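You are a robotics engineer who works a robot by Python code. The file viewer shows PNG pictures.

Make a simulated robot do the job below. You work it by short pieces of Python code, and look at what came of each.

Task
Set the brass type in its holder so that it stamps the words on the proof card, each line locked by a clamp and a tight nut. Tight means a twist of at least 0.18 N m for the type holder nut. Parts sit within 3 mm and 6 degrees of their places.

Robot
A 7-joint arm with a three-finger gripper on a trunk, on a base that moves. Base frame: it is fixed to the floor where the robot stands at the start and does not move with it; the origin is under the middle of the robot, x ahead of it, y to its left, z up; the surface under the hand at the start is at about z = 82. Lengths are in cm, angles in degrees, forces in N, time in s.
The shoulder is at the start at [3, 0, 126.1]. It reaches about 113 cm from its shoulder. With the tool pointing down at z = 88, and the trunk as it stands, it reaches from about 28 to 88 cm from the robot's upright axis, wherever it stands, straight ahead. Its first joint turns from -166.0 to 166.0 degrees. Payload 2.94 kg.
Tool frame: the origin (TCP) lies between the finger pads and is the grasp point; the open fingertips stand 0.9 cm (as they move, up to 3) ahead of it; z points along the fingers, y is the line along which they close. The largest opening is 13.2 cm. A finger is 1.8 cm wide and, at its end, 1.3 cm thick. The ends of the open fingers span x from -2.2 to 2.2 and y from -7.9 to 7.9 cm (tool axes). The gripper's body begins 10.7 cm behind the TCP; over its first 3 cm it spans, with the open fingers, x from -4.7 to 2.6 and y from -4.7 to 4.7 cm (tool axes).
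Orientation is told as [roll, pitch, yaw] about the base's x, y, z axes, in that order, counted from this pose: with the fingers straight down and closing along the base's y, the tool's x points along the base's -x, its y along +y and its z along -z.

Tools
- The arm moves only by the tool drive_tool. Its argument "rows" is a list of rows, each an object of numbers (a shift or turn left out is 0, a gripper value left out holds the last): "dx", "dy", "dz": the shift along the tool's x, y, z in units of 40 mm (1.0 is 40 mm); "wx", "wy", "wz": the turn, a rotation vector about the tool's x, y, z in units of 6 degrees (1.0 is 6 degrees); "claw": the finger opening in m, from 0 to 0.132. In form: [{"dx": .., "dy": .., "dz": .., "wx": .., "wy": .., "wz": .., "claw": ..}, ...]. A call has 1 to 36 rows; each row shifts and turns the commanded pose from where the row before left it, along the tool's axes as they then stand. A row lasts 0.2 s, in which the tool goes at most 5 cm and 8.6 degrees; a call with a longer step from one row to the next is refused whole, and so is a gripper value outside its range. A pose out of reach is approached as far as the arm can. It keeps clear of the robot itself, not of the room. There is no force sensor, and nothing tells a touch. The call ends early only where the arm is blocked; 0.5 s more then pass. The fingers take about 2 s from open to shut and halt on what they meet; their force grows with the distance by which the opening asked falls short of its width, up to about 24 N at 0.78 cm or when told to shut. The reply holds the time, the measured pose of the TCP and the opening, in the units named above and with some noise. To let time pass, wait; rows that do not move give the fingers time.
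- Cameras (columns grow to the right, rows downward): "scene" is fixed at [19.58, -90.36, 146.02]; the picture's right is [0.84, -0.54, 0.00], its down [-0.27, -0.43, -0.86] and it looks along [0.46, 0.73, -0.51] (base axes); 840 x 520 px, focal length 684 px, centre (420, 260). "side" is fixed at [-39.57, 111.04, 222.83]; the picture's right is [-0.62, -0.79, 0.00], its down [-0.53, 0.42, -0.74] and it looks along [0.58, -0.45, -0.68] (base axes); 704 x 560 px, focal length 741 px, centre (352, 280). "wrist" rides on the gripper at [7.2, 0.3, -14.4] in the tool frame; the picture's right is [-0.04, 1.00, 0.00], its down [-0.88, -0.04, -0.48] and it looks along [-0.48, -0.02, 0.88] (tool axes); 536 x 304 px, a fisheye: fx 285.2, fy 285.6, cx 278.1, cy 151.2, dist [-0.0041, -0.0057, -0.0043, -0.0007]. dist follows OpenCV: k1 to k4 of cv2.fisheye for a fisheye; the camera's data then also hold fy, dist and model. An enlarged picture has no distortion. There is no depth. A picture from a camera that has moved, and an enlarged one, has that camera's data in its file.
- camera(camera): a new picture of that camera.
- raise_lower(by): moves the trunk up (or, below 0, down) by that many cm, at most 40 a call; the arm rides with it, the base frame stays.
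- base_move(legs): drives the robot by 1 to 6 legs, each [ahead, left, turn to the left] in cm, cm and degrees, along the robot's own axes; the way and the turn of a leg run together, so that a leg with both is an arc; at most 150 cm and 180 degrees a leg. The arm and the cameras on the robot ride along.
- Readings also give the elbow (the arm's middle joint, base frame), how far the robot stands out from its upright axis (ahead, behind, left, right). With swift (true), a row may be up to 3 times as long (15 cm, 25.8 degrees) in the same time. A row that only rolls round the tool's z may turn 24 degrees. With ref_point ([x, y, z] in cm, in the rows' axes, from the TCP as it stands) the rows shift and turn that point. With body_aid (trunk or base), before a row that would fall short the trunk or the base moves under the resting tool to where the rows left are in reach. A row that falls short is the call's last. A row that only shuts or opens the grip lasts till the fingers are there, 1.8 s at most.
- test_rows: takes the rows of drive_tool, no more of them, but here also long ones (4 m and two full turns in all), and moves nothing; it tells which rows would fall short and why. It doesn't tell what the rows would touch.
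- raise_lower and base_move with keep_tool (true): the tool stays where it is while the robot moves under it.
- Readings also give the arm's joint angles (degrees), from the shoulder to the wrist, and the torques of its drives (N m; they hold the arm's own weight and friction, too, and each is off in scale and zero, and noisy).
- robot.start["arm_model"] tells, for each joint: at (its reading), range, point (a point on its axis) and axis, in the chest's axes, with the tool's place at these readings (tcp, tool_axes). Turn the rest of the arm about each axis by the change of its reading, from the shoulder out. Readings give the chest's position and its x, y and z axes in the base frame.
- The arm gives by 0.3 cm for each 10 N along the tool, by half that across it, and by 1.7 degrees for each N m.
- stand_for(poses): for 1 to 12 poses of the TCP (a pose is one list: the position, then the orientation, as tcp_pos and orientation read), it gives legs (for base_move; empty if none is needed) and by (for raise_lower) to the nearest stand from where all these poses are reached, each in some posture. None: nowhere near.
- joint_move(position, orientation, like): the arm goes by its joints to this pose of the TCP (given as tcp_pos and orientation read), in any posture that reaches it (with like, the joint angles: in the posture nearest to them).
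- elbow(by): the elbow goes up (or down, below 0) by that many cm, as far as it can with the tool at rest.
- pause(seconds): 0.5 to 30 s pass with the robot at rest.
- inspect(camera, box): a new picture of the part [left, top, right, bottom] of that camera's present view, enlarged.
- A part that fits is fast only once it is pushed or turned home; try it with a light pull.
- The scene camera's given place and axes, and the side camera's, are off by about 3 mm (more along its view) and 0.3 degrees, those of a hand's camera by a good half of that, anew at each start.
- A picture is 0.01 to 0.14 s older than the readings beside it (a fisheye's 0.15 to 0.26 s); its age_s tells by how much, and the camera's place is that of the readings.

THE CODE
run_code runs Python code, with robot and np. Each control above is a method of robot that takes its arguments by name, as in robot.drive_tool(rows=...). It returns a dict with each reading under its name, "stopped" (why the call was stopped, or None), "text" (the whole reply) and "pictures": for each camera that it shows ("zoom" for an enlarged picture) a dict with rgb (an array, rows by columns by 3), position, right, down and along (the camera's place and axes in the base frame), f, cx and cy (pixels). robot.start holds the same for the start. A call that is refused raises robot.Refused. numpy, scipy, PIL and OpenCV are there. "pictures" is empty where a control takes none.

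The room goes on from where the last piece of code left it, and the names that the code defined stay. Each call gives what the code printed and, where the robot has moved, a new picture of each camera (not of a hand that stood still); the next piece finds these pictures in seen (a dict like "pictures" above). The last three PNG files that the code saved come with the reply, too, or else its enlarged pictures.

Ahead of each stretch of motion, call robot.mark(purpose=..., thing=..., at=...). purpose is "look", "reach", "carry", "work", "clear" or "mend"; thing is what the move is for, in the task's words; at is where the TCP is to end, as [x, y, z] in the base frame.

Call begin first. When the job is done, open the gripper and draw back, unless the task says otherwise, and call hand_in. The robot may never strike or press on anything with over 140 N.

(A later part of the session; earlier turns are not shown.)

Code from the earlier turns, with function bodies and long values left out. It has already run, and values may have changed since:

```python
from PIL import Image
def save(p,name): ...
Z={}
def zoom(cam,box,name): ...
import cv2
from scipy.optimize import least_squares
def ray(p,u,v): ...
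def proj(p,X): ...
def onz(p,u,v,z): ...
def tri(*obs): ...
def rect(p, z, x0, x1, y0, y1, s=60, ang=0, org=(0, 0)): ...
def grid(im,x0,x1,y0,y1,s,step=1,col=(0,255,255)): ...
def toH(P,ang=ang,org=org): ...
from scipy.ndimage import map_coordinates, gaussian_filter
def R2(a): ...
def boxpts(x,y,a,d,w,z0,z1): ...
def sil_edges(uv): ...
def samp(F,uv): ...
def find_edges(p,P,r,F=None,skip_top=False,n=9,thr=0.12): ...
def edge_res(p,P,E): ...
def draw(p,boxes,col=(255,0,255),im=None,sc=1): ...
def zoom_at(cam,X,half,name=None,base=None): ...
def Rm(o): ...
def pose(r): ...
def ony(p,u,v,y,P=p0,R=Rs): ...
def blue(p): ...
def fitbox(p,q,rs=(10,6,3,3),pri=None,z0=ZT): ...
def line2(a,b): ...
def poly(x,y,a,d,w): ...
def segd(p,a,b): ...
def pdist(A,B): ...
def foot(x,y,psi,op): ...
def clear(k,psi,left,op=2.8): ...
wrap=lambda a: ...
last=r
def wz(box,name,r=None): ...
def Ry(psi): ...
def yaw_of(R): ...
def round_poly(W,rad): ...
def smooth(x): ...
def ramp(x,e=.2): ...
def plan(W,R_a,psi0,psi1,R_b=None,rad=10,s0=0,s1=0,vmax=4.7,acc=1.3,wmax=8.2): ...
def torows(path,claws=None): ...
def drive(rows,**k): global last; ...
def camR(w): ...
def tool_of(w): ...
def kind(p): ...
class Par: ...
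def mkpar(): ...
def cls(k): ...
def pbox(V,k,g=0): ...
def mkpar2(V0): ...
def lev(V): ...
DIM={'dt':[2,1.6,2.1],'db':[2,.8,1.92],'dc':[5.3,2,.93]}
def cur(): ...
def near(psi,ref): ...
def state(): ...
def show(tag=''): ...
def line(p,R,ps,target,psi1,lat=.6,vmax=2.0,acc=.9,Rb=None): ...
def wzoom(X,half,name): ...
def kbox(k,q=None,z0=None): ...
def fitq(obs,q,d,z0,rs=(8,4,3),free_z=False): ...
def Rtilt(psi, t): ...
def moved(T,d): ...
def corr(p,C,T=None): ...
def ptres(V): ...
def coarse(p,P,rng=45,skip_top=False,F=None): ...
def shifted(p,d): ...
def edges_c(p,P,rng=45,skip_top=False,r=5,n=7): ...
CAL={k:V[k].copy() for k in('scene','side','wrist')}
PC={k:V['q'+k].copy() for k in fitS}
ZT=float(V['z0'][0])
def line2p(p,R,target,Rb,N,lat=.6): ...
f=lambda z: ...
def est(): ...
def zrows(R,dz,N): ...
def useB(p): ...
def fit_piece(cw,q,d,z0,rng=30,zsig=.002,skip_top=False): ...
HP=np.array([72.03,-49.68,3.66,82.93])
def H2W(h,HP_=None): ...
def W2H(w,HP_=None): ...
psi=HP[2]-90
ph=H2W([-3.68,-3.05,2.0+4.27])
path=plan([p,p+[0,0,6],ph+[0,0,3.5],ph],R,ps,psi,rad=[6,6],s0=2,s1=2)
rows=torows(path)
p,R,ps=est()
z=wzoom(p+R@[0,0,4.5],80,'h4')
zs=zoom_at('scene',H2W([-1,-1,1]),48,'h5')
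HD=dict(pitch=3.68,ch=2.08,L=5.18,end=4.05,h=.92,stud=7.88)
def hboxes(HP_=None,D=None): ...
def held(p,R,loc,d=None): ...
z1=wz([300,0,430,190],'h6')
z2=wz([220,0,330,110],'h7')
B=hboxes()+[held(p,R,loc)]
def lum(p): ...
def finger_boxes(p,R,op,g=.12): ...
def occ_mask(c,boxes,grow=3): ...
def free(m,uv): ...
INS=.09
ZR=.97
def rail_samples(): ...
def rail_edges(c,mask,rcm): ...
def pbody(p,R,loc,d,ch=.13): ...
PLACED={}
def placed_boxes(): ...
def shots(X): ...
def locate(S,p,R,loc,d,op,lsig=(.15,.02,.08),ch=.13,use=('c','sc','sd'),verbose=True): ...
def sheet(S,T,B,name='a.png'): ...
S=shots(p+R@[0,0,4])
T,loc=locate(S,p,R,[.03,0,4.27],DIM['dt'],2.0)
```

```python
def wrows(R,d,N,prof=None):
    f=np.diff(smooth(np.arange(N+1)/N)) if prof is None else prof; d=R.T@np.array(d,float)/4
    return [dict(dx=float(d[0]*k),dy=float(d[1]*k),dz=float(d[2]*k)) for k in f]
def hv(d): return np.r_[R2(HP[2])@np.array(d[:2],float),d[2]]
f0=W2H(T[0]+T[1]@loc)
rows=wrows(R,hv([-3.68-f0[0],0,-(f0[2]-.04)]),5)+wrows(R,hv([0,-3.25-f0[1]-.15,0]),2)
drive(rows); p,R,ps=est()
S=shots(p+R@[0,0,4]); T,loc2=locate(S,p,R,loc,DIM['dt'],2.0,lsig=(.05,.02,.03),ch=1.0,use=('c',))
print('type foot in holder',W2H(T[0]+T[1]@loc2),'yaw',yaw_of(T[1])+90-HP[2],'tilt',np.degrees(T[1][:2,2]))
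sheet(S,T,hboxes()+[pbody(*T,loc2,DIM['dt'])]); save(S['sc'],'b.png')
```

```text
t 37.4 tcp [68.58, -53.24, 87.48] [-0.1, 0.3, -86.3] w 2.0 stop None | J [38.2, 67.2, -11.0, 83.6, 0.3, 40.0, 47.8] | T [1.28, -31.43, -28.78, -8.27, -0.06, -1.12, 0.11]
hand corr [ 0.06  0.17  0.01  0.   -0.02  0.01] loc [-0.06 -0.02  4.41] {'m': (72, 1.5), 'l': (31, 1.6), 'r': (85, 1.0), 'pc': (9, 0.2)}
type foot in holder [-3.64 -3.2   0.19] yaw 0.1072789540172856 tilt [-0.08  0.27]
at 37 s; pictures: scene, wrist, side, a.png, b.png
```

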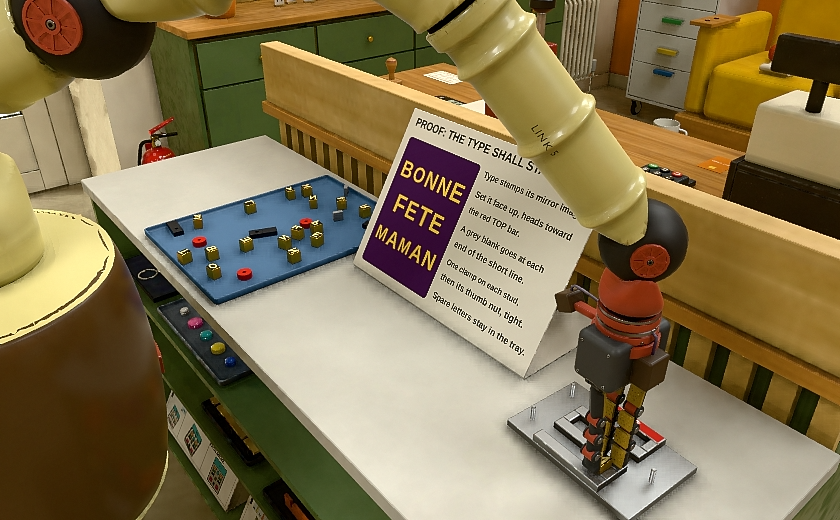

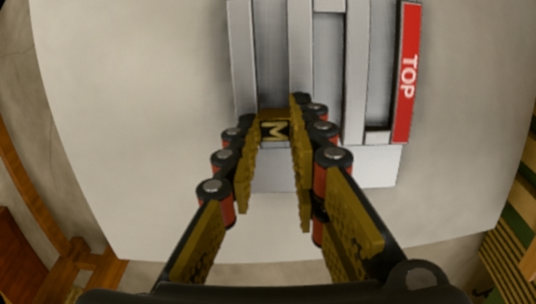

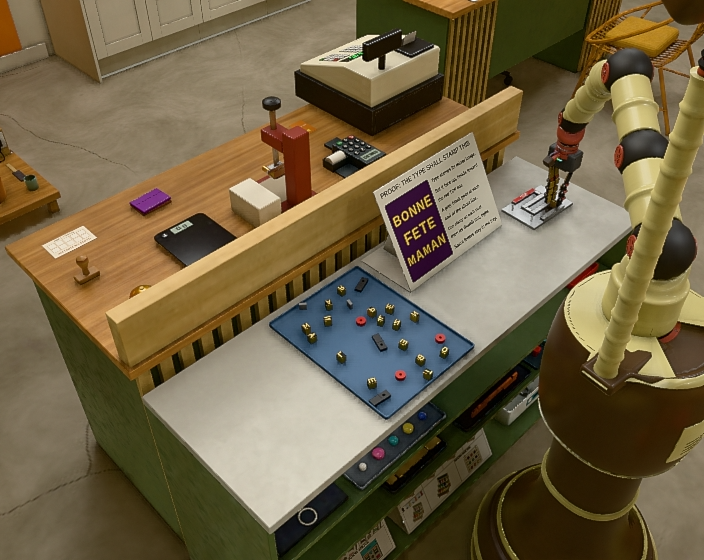

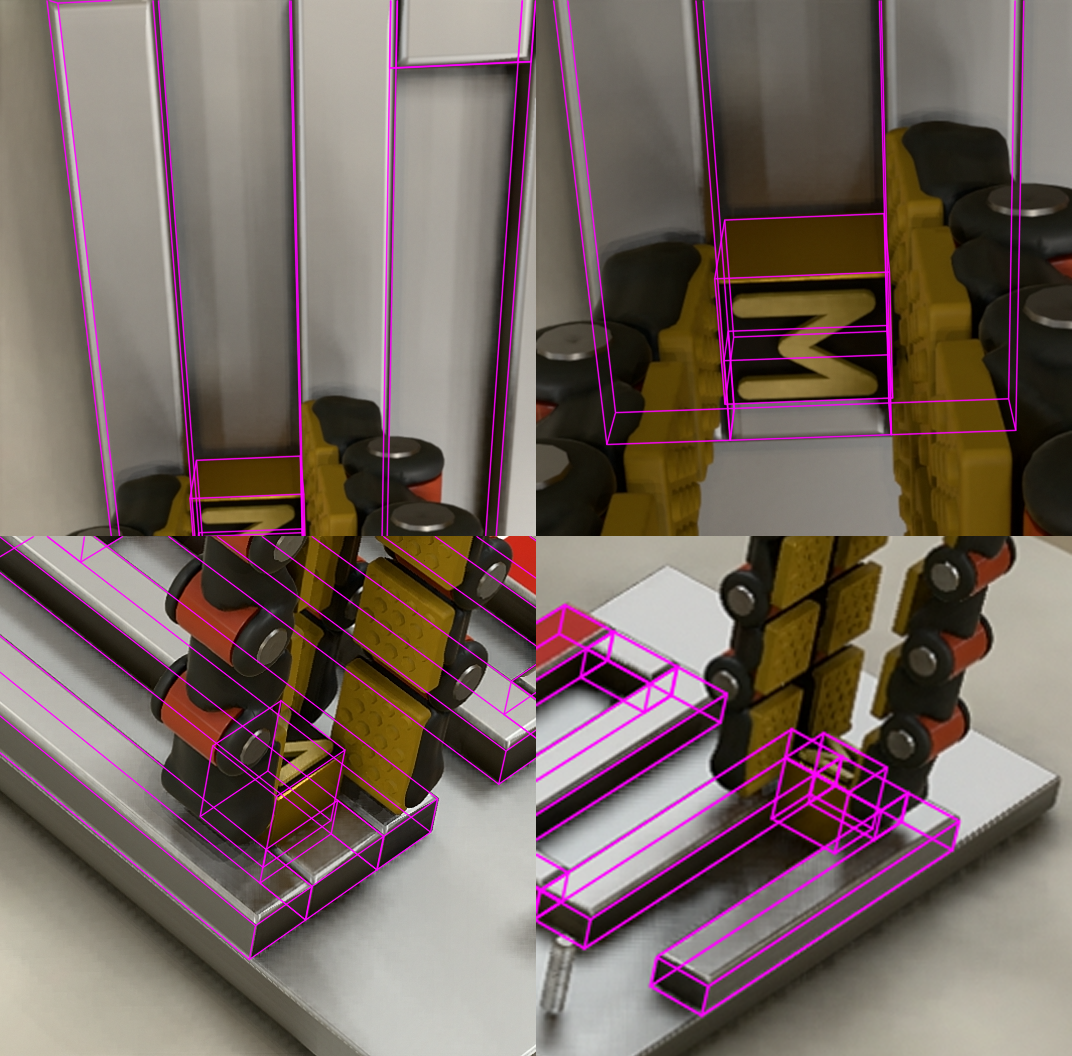

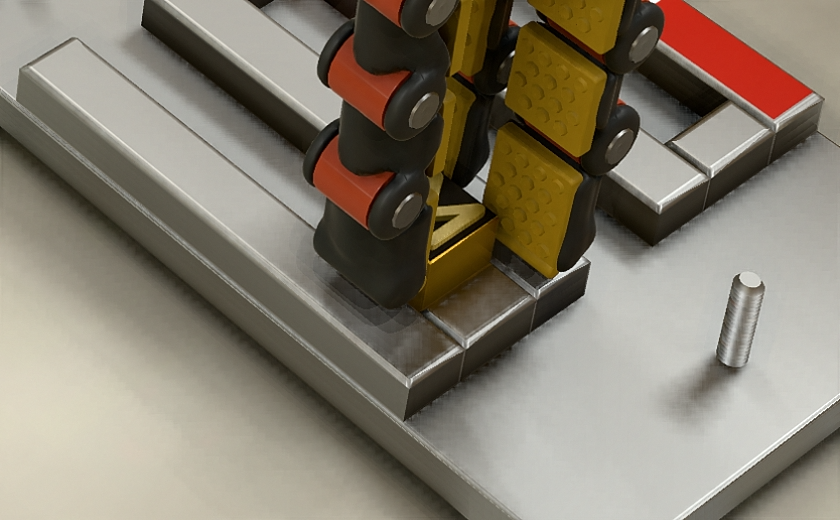

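```python
CARD=np.array([tri((corr('card',CAL),*a),(corr('cs',CAL),*b))[0] for a,b in(((175,305),(229,534)),((493,517),(512,328)),((659,151),(421,38)),((290,15),(113,222)))])
BRD=tri((corr('wl',CAL),192,200),(corr('wl4',CAL),328,89))[0]; print(CARD,BRD)
def hand_pts(op=4):
    L=[(x,sy*(op/2+.7),2.3,1.2) for x,sy in((0,-1),(1.3,1),(-1.3,1))]+[(x,sy*(op/2+1.4),z,1.7) for x,sy in((0,-1),(1.3,1),(-1.3,1)) for z in(-1,-4,-8)]+[(0,0,3.5,1.5)]
    L+=[(x,y,z,.2) for x in(-2.6,2.6) for y in(-4.7,0,4.7) for z in(-10.7,-14,-17.5)]+[(-4.7,y,z,.2) for y in(-2.3,2.3) for z in(-11,-16)]+[(8.3,.3,-14.6,2.6),(0,0,-20,4.2),(0,0,-26.8,5.5)]
    return np.array(L)
def clearance(path,op=4):
    Hs=hand_pts(op); e1=CARD[1]-CARD[0]; e2=CARD[3]-CARD[0]; nb=np.r_[R2(6.6)@[1,0],0]; dc=db=99
    for it in path:
        X=it[0]+Hs[:,:3]@it[1].T; d=X-CARD[0]; a=np.clip(d@e1/(e1@e1),0,1); b=np.clip(d@e2/(e2@e2),0,1)
        dc=min(dc,(np.linalg.norm(d-a[:,None]*e1-b[:,None]*e2,axis=1)-Hs[:,3]).min())
        db=min(db,(np.hypot(np.maximum((BRD-X)@nb,0),np.maximum(X[:,2]-BRD[2],0))-Hs[:,3]).min())
    return round(float(dc),1),round(float(db),1)
def to_tray(p,R,ps,ph,psi,up=6):
    W=[p,p+[0,0,up]]
    a,b=W[-1],ph+[0,0,4]; xm=a[0]+(b[0]-a[0])*(4-a[1])/(b[1]-a[1])
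    if xm>61: W.append(np.array([60,4,max(a[2],b[2])+1])); rad=[6,25,5]
    else: rad=[6,5]
    return plan(W+[b,ph],R,ps,psi,rad=rad,s0=2.5,s1=2)
def run(rows):
    while rows:
        drive(rows[:36]); rows=rows[36:]
        if last['stopped']: raise RuntimeError(last['stopped'])
HOV=2.3+2.96+1.4
PLACED['M1']=(-3.68,-3.25,DIM['dt'])
q=PC['A1']; psi=near(q[2]+90,0); ph=np.array([q[0],q[1],ZT+HOV])
path=to_tray(p+[0,0,-.12],R,ps,ph,psi); rows=torows(path,{5:3.6}); print(len(rows),clearance(path))
drive(wrows(R,[0,0,-.12],1)+[{'claw':.024}])
robot.mark(purpose='reach',thing='brass type A',at=[q[0],q[1],86.7])
run(rows); p,R,ps=est(); print(p,ph,ps,np.degrees(R[:2,2]))
def look_piece(k,z0=None,half=50):
    global p,R,ps
    z0=ZT if z0 is None else z0; d=DIM[cls(k)]; ch=.13 if cls(k)!='dc' else 0
    z=wzoom(np.array([*PC[k][:2],z0+d[2]/2]),half,'t'); cw=corr(z,CAL,(p,R)); cw.pop('_bl',None)
    qf,n,e=fit_piece(cw,PC[k],[d[0],d[1],d[2]-ch],z0+ch)
    print(k,'fit',qf[:3],'moved',qf[:3]-PC[k],n,e,'in tool',R.T@(np.array([qf[0],qf[1],z0])-p))
    Image.fromarray(draw(cw,[kbox(k,qf,z0)],sc=1)).save('a.png'); return qf
qf=look_piece('A1')
zs=zoom_at('scene',H2W([-1,-1,1]),48,'h5'); Image.fromarray(draw(corr(zs,CAL),[H2W(boxpts(v[0],v[1],0,v[2][0],v[2][1],0,v[2][2])) for v in PLACED.values()],sc=2)[400:1000,600:1300]).save('b.png')
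```

```text
[[ 67.51   6.98  82.22]
 [ 72.89 -34.51  82.06]
 [ 87.62 -32.65 108.26]
 [ 82.27   8.87 108.38]] [ 81.66  81.72 105.7 ]
26 (6.0, 12.2)
t 38.6 tcp [68.51, -53.29, 87.37] [0.1, 0.1, -86.4] w 2.37 stop None | J [38.3, 67.1, -10.9, 83.9, 0.5, 39.4, 47.6] | T [1.19, -31.14, -29.44, -8.02, 0.15, -0.15, 0.15]
t 44.9 tcp [69.13, 39.02, 88.78] [-0.1, -0.4, -1.4] w 3.55 stop None | J [-40.1, 64.4, -2.6, 73.7, -0.5, 43.9, 41.8] | T [1.31, -32.2, -31.39, -8.56, 0.27, -0.29, -0.01]
[69.15 39.04 88.76] [69.07 39.09 89.09] -1.4159994188515839 [ 0.39 -0.09]
A1 fit [ 69.01  39.04 -91.57] moved [-0.06 -0.05 -0.35] 56 0.54 in tool [0.18 0.01 6.33]
at 45 s; pictures: scene, wrist, side, a.png, b.png
```

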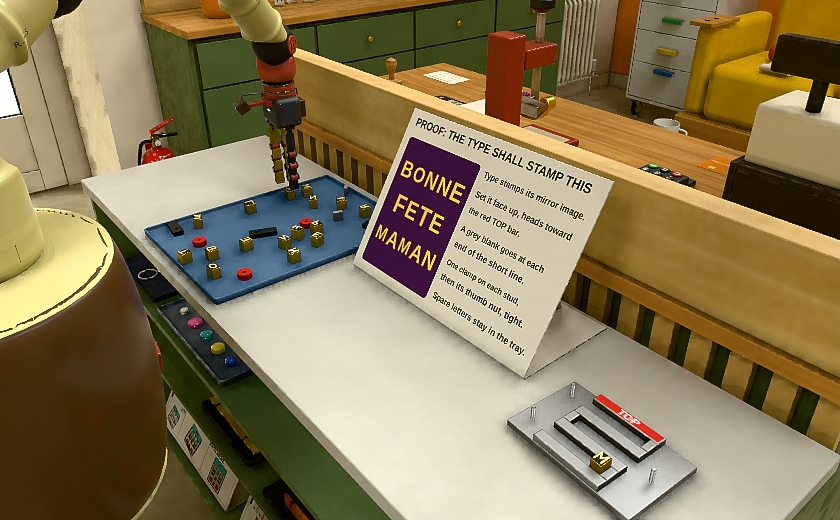

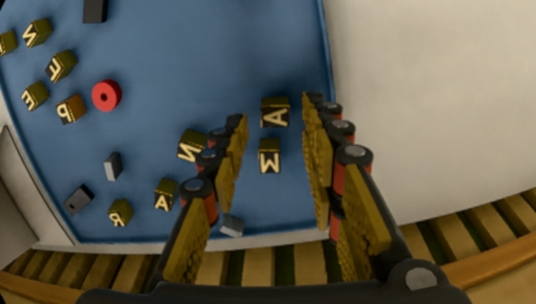

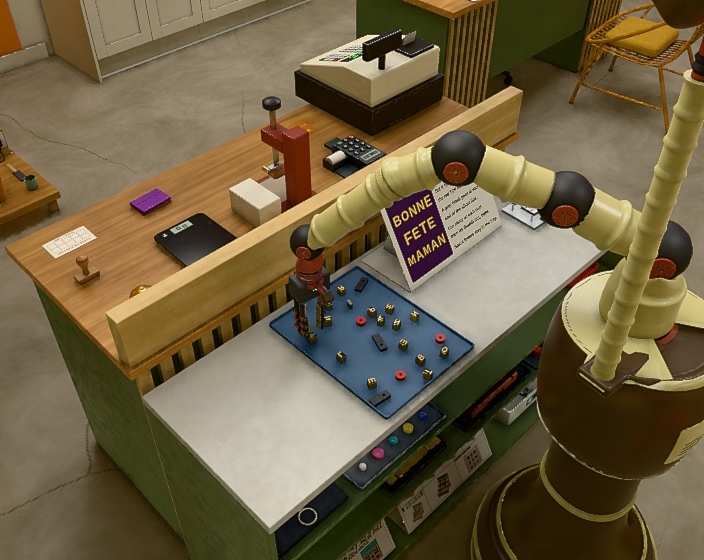

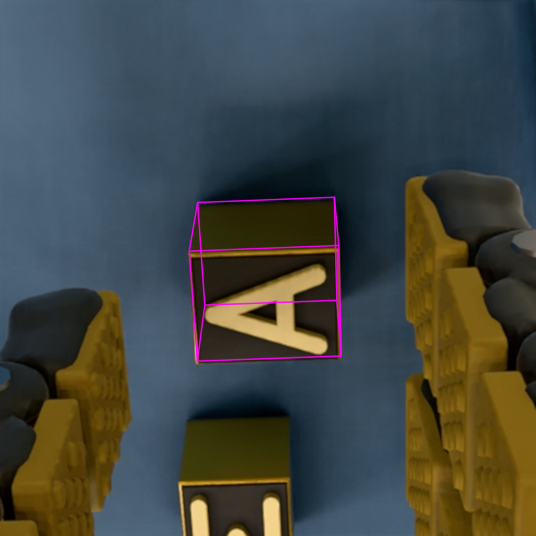

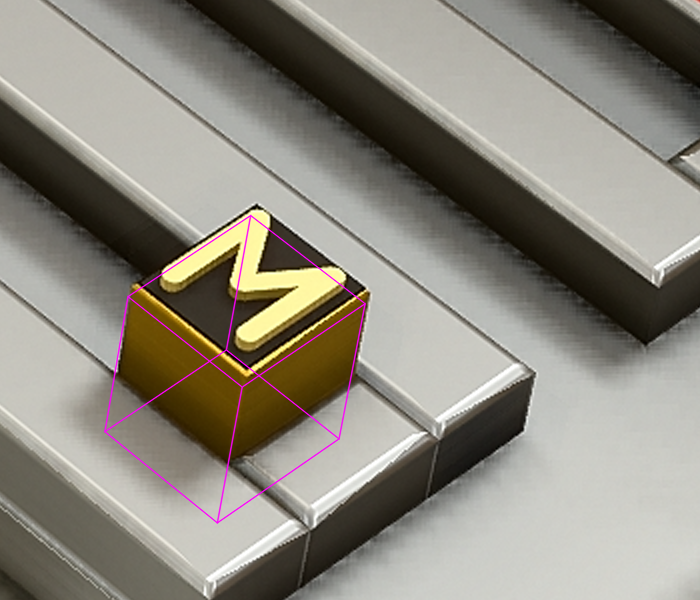

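```python
GZ=1.2; FOOT=.14
def grasp(k,qf,side,xoff=0,gz=None,claw=1.65,z0=None,wok=(1.85,2.1)):
    """side=-90: two fingers at the head, +90: at the foot; xoff: the piece's place along the tool's x"""
    global p,R,ps,loc
    z0=ZT if z0 is None else z0; gz=GZ if gz is None else gz
    Rg=Ry(near(qf[2]+side,ps)); tgt=np.array([qf[0],qf[1],z0+gz+2.96])-xoff*Rg[:,0]
    drive(torows(line2p(p,R,tgt,Rg,5))); p,R,ps=est(); print('at',p,'aim',tgt)
    PC[k]=qf[:3].copy(); q2=look_piece(k,z0); loc=R.T@(np.array([q2[0],q2[1],z0])-p)
    assert abs(loc[0]-xoff)<.25 and abs(loc[1])<.45 and abs(p[2]-tgt[2])<.3, 'not closing'
    drive([{'claw':claw/100}]); p,R,ps=est(); loc[1]=0
    assert wok[0]<last['gripper_width']<wok[1], 'width'
    z=wzoom(p+R@[0,0,3],50,'t'); im=draw(corr(z,CAL,(p,R)),[pbody(p,R,loc,DIM[cls(k)])])
    Image.fromarray(np.hstack([np.array(Image.open('a.png')),im])).save('a.png')
def to_holder(p,R,ps,ph,psi,up=6.5):
    W=[p,p+[0,0,up]]; a,b=W[-1],ph+[0,0,3.5]; xm=a[0]+(b[0]-a[0])*(4-a[1])/(b[1]-a[1])
    if xm>61: W.append(np.array([60,4,max(a[2],b[2])+1])); rad=[5,25,5]
    else: rad=[5,5]
    return plan(W+[b,ph],R,ps,psi,rad=rad,s0=3,s1=2)
def carry(k,hx,hy,side,thing,hz=2.9):
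    global p,R,ps,T,loc,S
    psi=HP[2]+side; ph=H2W([hx,hy,hz])-Ry(psi)@loc
    path=to_holder(p,R,ps,ph,psi); cl=clearance(path,2); print(len(path),'clear',cl); assert min(cl)>1.2
    robot.mark(purpose='carry',thing=thing,at=[float(v) for v in ph-[0,0,hz-FOOT]])
    run(torows(path)); return check(k)
def check(k,**kw):
    global p,R,ps,T,loc,S
    p,R,ps=est(); d=DIM[cls(k)]; S=shots(p+R@[0,0,4]); T,loc=locate(S,p,R,loc,d,last['gripper_width'],**kw)
    f=W2H(T[0]+T[1]@loc); print('foot in holder',f,'yaw err',wrap(2*(yaw_of(T[1])+90-HP[2]))/2,'tilt',np.degrees(T[1][:2,2]))
    sheet(S,T,hboxes()[:4]+[pbody(*T,loc,d)],'b.png'); return f
grasp('A1',qf,90)
f=carry('A1',-3.68,-1.65+.3,90,'brass type A')
```

```text
t 46.3 tcp [68.98, 38.97, 86.54] [0.0, 0.2, -1.4] w 3.55 stop None | J [-40.0, 66.2, -2.0, 72.5, 0.2, 43.0, 41.3] | T [1.52, -33.06, -31.32, -7.76, 0.13, -0.33, 0.09]
at [68.98 38.99 86.55] aim [69.01 39.04 86.59]
A1 fit [ 68.87  39.23 -91.68] moved [-0.14  0.19 -0.11] 66 0.41 in tool [0.1  0.23 4.12]
t 47.2 tcp [68.99, 38.92, 86.53] [-0.1, 0.3, -1.4] w 2.01 stop None | J [-39.9, 66.2, -2.1, 72.5, 0.2, 43.1, 41.3] | T [1.26, -32.51, -31.7, -8.25, 0.1, -0.06, 0.15]
27 clear (7.2, 12.3)
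t 53.4 tcp [68.29, -51.2, 89.96] [-0.2, 0.1, 93.4] w 2.01 stop None | J [36.9, 54.4, 7.1, 78.4, 0.2, 39.5, -130.6] | T [0.53, -30.62, -30.58, -7.79, -0.02, -0.21, 0.11]
hand corr [ 0.22  0.09 -0.11  0.   -0.02  0.  ] loc [ 0.04 -0.01  4.15] {'m': (31, 0.6), 'l': (43, 0.8), 'r': (6, 0.7), 'pc': (20, 0.8), 'psd': (7, 0.4)}
foot in holder [-3.61 -1.28  2.74] yaw err -0.17948284411193072 tilt [ 0.22 -0.11]
at 53 s; pictures: scene, wrist, side, a.png, b.png
```

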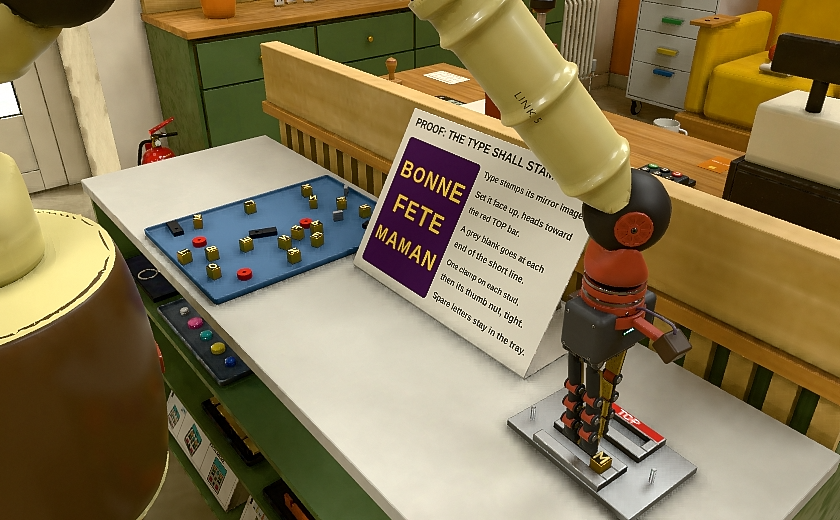

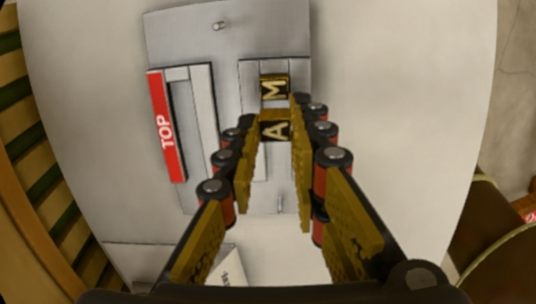

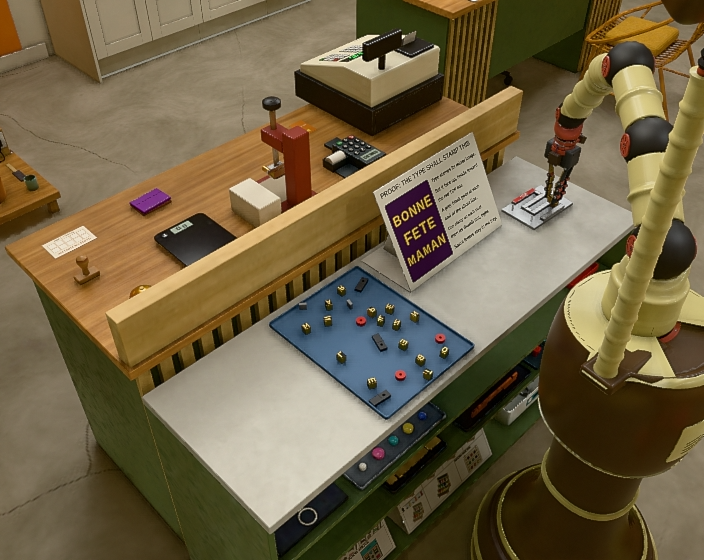

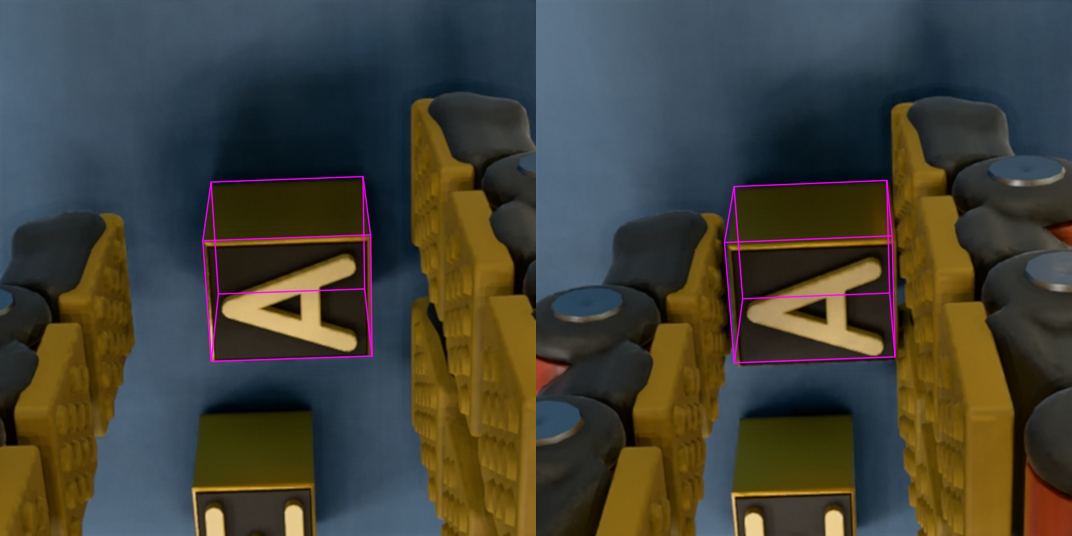

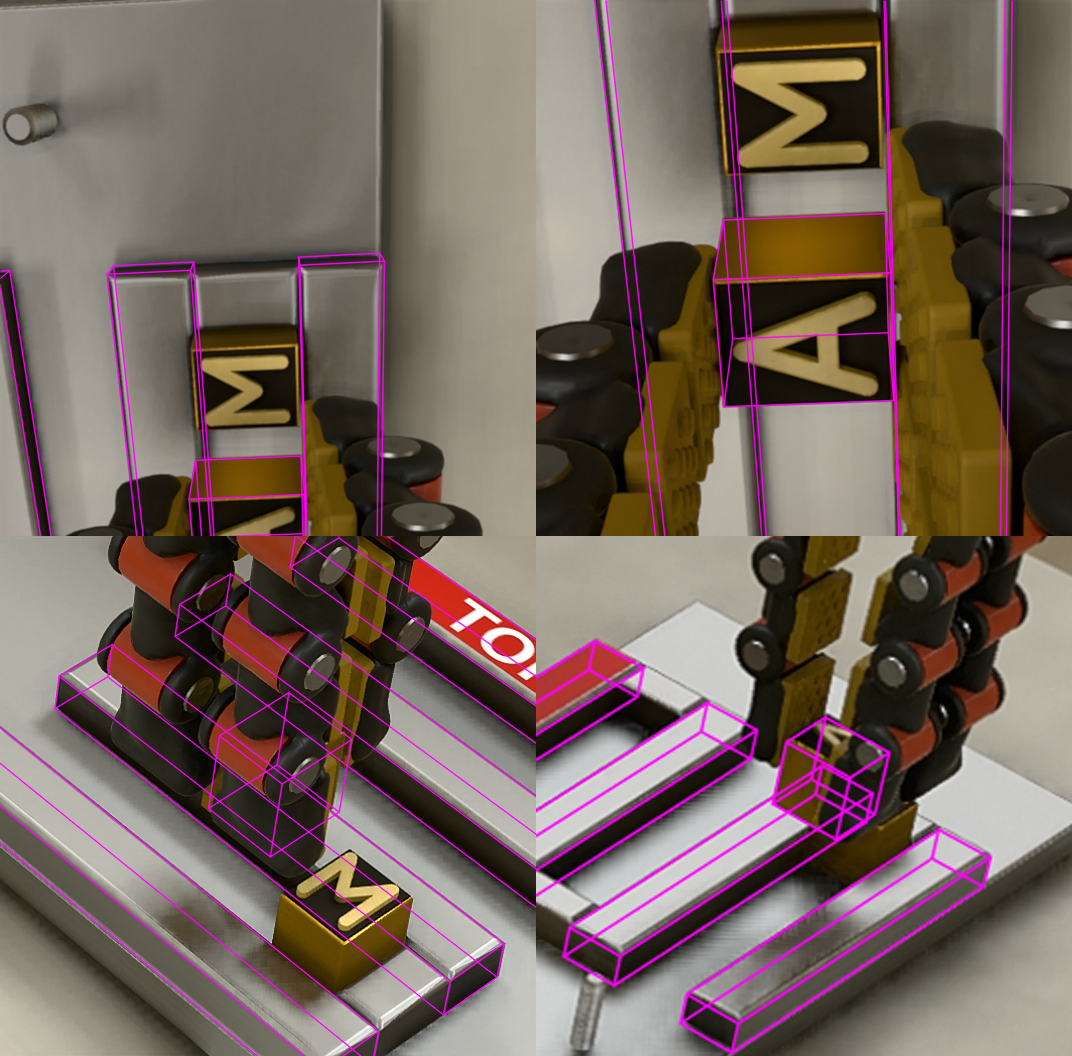

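```python
def seat(k,hx,hy,sg,side,gap=.28,over=.17):
    """sg: direction of the closed end along hy"""
    global p,R,ps
    f0=W2H(T[0]+T[1]@loc); bias=.03*(1 if side<0 else -1)
    Rg=Ry(near(HP[2]+side,ps)); tgt=H2W([hx+bias,hy-sg*gap,FOOT+.03])-Rg@loc
    n=6 if f0[2]>2.2 else 5
    rows=torows(line2p(T[0],T[1],tgt,Rg,n,lat=.4))+wrows(Rg,hv([0,sg*(gap+over),-.05]),2)
    drive(rows); PL=dict(PLACED); f=check(k,lsig=(.06,.02,.04),ch=1.0,use=('c',)); save(S['sc'],'c.png'); return f
f=seat('A1',-3.68,-1.65,-1,90)
```

```text
t 55.3 tcp [68.29, -51.58, 87.39] [-0.1, -0.3, 93.5] w 2.01 stop None | J [37.3, 57.0, 7.5, 76.4, 0.4, 38.7, -131.1] | T [3.11, -30.97, -30.98, -7.72, -0.15, -0.17, 0.13]
hand corr [ 0.19 -0.03  0.06  0.   -0.01 -0.  ] loc [ 0.03 -0.01  4.15] {'m': (3, 0.3), 'l': (38, 1.7), 'pc': (9, 0.0)}
foot in holder [-3.72 -1.77  0.42] yaw err -0.13888772405800864 tilt [0.1  0.19]
at 55 s; pictures: scene, wrist, side, b.png, c.png
```

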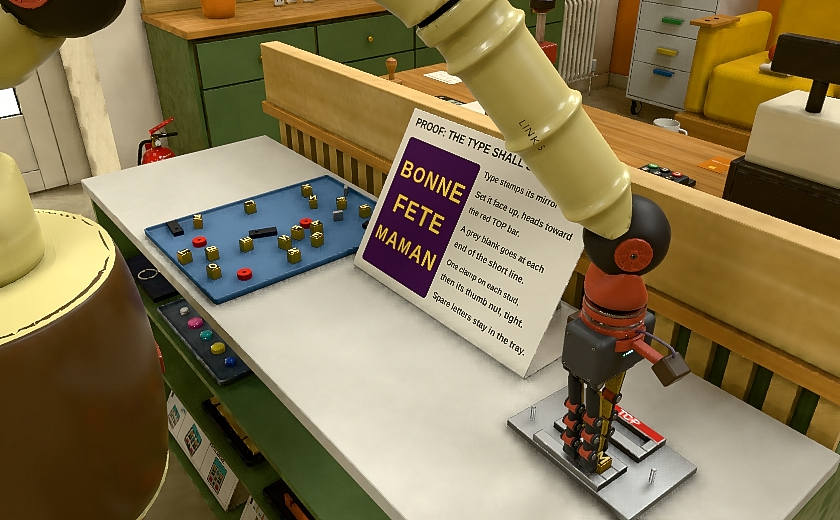

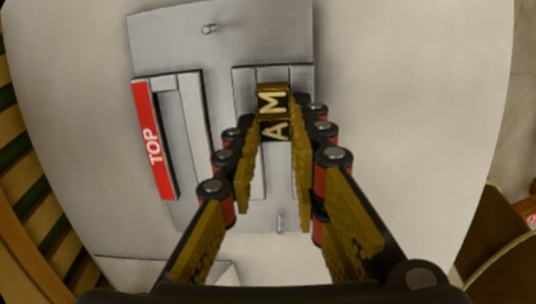

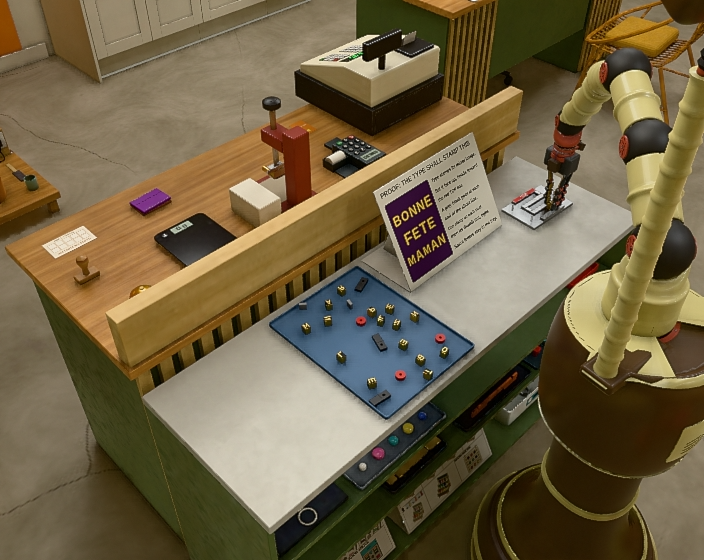

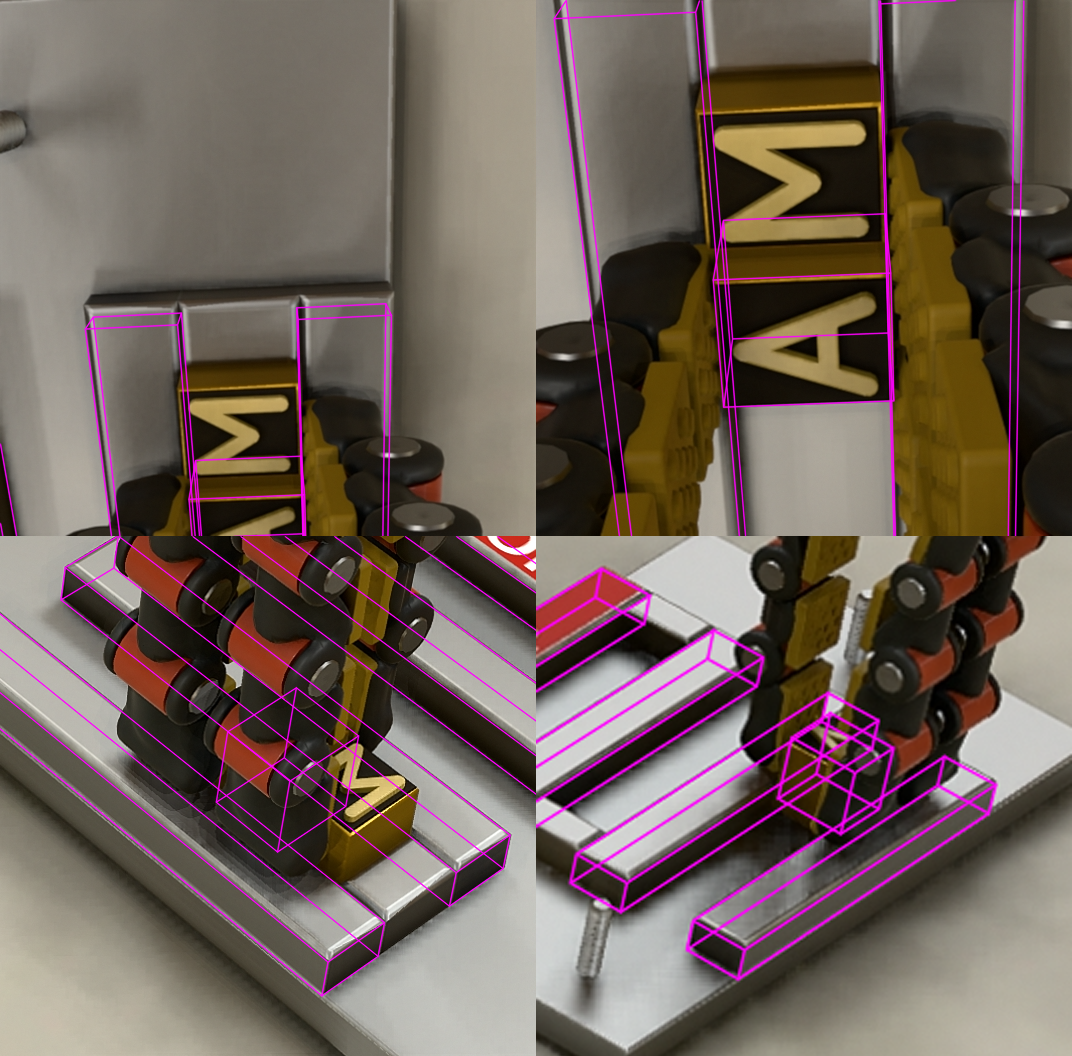

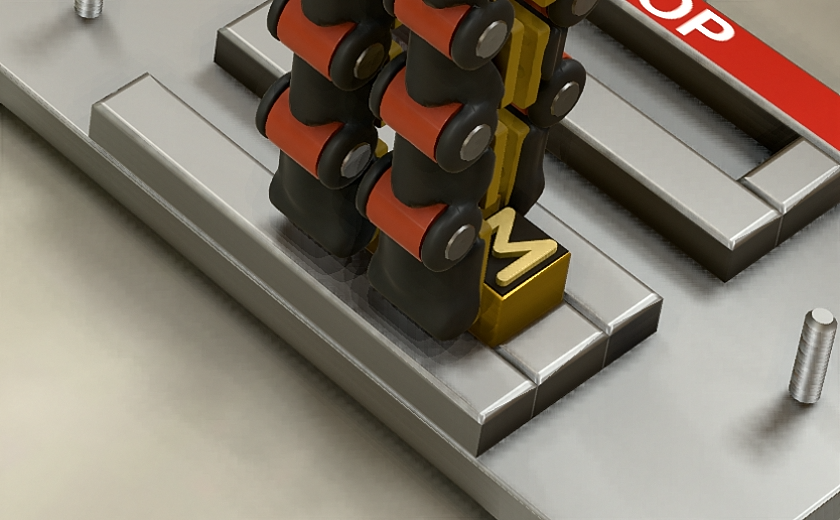

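```python
old=S; f=check('A1',lsig=(.06,.02,.04),ch=1.0,use=('c',)); print(S['c']['age_s'],S['sc']['age_s'])
Image.fromarray(np.hstack([old['c']['rgb'],S['c']['rgb']])).save('a.png')
```

```text
hand corr [ 0.19 -0.01  0.06  0.   -0.01 -0.  ] loc [ 0.03 -0.01  4.15] {'m': (3, 0.3), 'l': (38, 1.8), 'pc': (9, 0.0)}
foot in holder [-3.72 -1.75  0.42] yaw err -0.1372586715132229 tilt [0.1  0.19]
0.215 0.093
at 55 s; pictures: b.png, a.png
```

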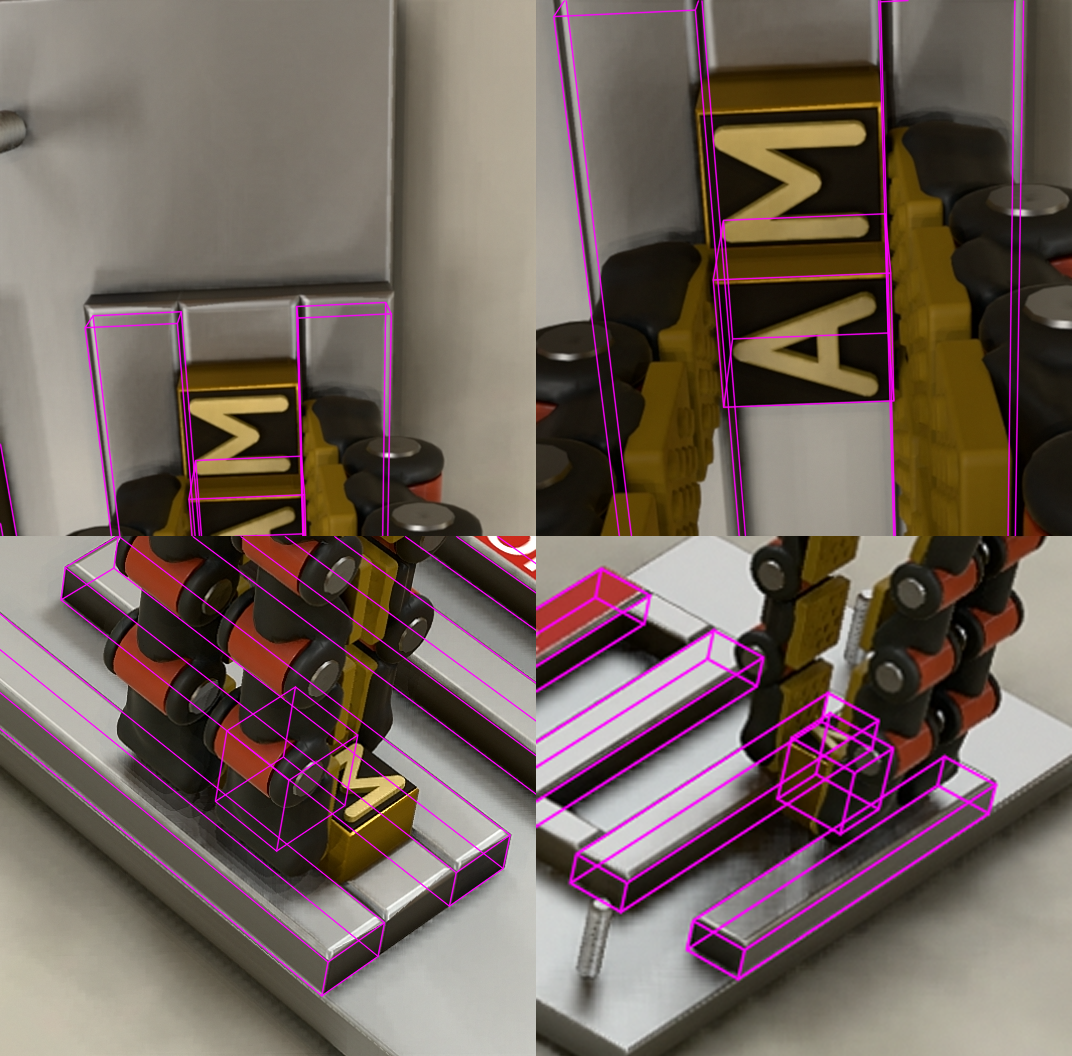

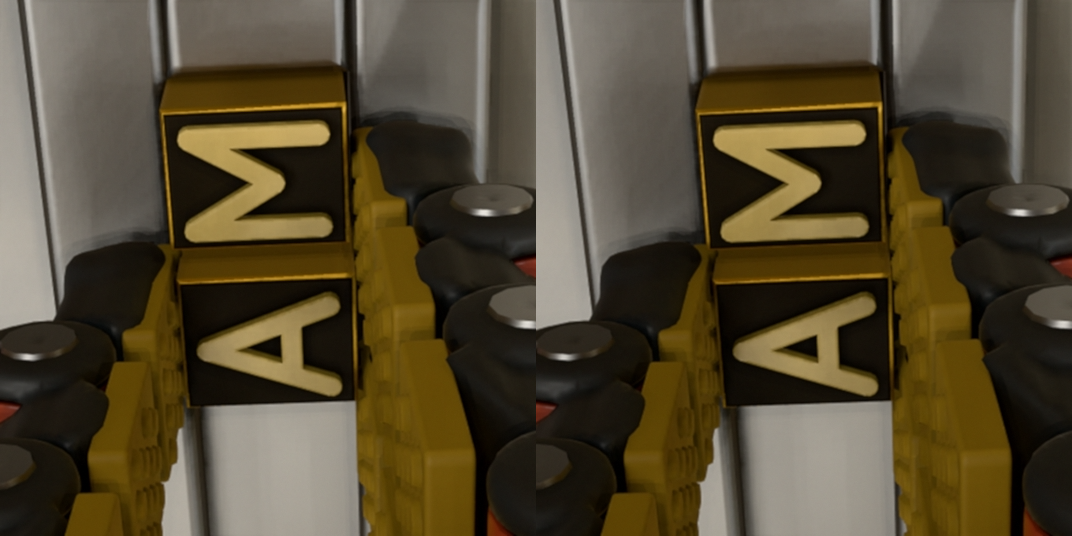

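```python
last=robot.pause(seconds=.5); print(last['tcp_pos'],last['orientation'],last['joint angles'],last['joint torques'])
old=S; f=check('A1',lsig=(.06,.02,.04),ch=1.0,use=('c',))
Image.fromarray(np.hstack([old['c']['rgb'],S['c']['rgb']])).save('a.png')
```

```text
[68.3, -51.59, 87.38] [-0.1, -0.3, 93.5] [37.3, 57.1, 7.5, 76.3, 0.4, 38.8, -131.1] [2.36, -30.75, -31.85, -8.77, -0.09, -0.46, 0.1]
hand corr [ 0.13  0.2   0.06  0.01 -0.01  0.01] loc [ 0.03 -0.01  4.15] {'m': (17, 0.5), 'l': (57, 0.9), 'r': (3, 0.3), 'pc': (9, 0.1)}
foot in holder [-3.76 -1.55  0.41] yaw err -0.11074982819911838 tilt [0.07 0.2 ]
at 56 s; pictures: scene, wrist, side, b.png, a.png
```

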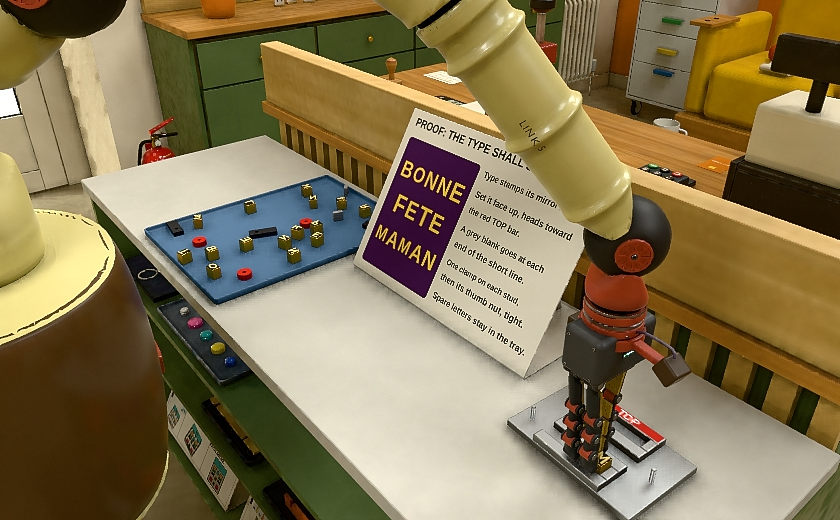

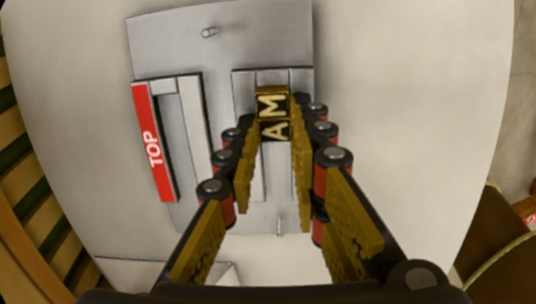

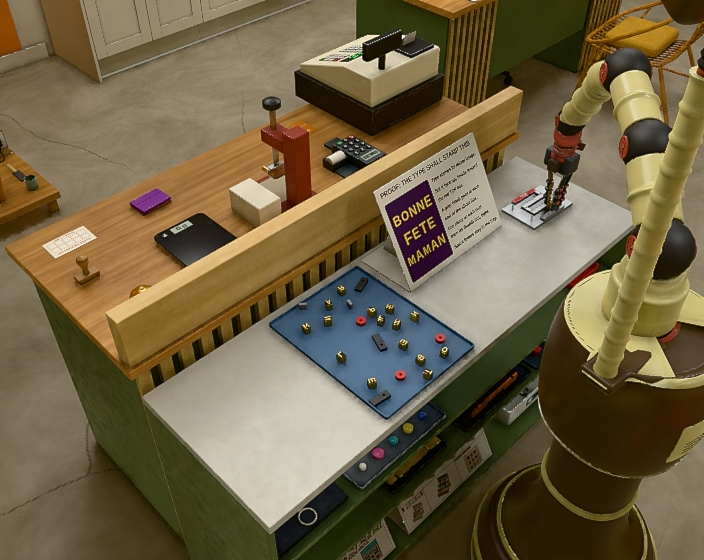

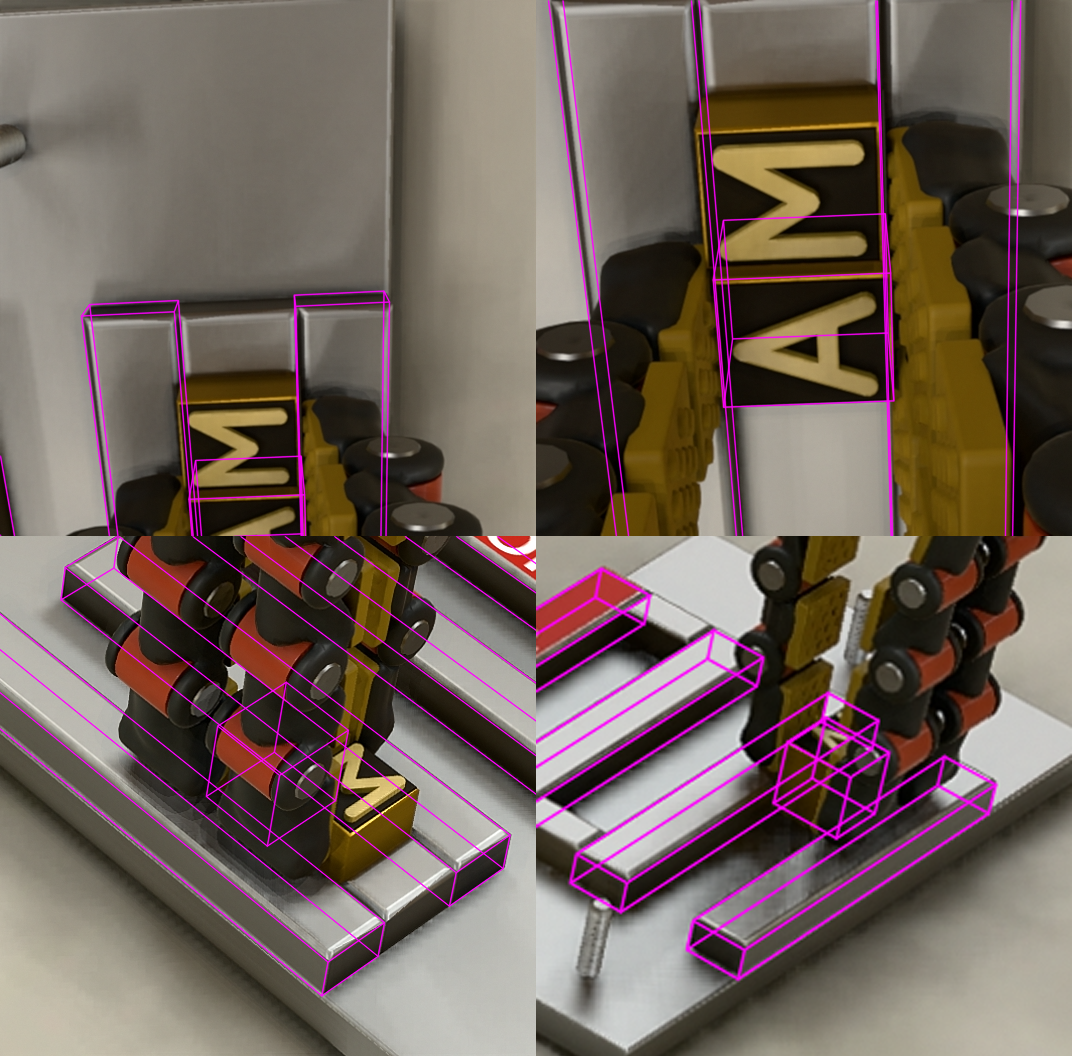

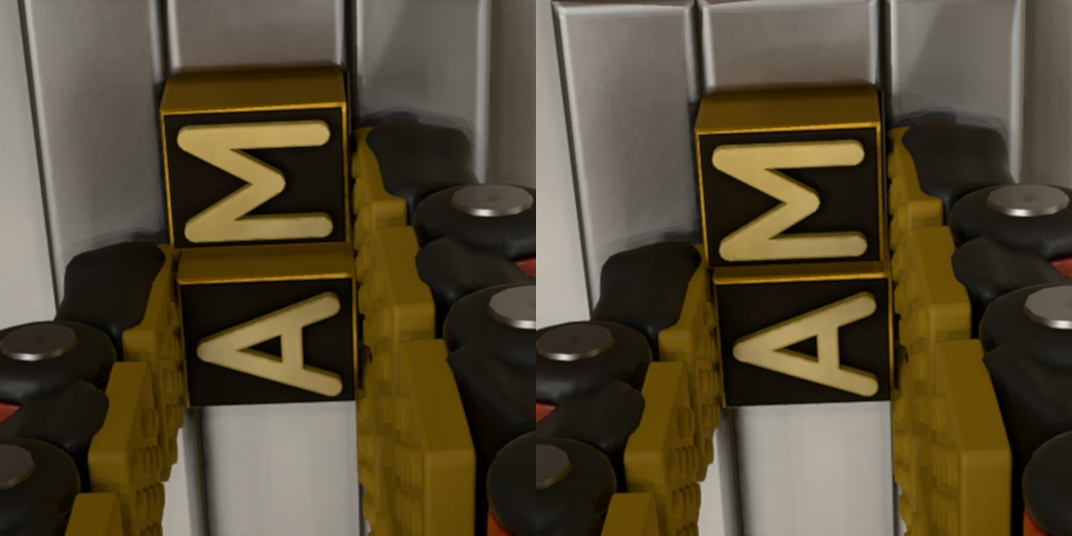

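```python
SET=[{},{}]
def release_go(k,hx,hy,nxt,side,thing,down=0,op=3.6,rel=2.4,xoff=0,hov=HOV,ref=0):
    global p,R,ps,qf
    PLACED[k]=(hx,hy,DIM[cls(k)])
    q=PC[nxt]; psi=near(q[2]+side,ref); ph=np.array([q[0],q[1],ZT+hov])-xoff*Ry(psi)[:,0]
    robot.mark(purpose='clear',thing=THING[k],at=[float(v) for v in p-[0,0,down]])
    drive((wrows(R,[0,0,-down],1) if down else [])+[{'claw':rel/100}]); p,R,ps=est()
    z=wzoom(p+R@[0,0,3],60,'t'); save(z,'c.png')
    path=to_tray(p,R,ps,ph,psi); cl=clearance(path); print(len(path),'clear',cl); assert min(cl)>1.0
    robot.mark(purpose='reach',thing=thing,at=[q[0],q[1],ZT+GZ+2.96])
    run(torows(path,{5:op})+SET); p,R,ps=est(); print(p,ph,ps,np.degrees(R[:2,2]))
    qf=look_piece(nxt); holder_pic()
def holder_pic(name='b.png'):
    zs=useB(zoom_at('scene',H2W([0,0,1]),62,'h5')); c=corr(zs,CAL)
    im=cv2.resize(np.asarray(zs['rgb']),None,fx=1.5,fy=1.5,interpolation=cv2.INTER_CUBIC)
    for v in PLACED.values():
        uv=(proj(c,H2W(boxpts(v[0],v[1],0,v[2][0],v[2][1],0,v[2][2]+FOOT)[4:]))*1.5-.5)*16
        cv2.polylines(im,[uv.astype(np.int32)],True,(255,0,255),1,cv2.LINE_AA,4)
    Image.fromarray(im).save(name)
THING={k:('grey blank' if k[0]=='b' else 'clamp' if k[0]=='c' else 'brass type '+k[0]) for k in PC}
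release_go('A1',-3.68,-1.65,'M2',-90,'brass type M',down=.25)
```

```text
t 56.8 tcp [68.38, -51.76, 87.15] [0.0, -0.3, 93.5] w 2.37 stop None | J [37.4, 57.4, 7.5, 76.1, 0.4, 38.9, -131.2] | T [1.01, -31.44, -29.59, -7.25, 0.1, -0.31, 0.08]
31 clear (5.4, 8.6)
t 64.1 tcp [72.36, 38.65, 88.83] [-0.3, -0.2, -90.6] w 3.56 stop None | J [-38.2, 62.5, 7.7, 60.7, -0.1, 49.1, 128.9] | T [2.13, -32.71, -32.52, -9.09, 0.0, -0.15, 0.17]
[72.41 38.61 88.78] [72.69 38.42 89.09] 269.39562058375327 [-0.18 -0.28]
M2 fit [72.66 38.56 -1.17] moved [-0.03  0.14 -0.15] 66 0.57 in tool [-0.02  0.27  6.35]
at 64 s; pictures: scene, wrist, side, c.png, a.png, b.png
```

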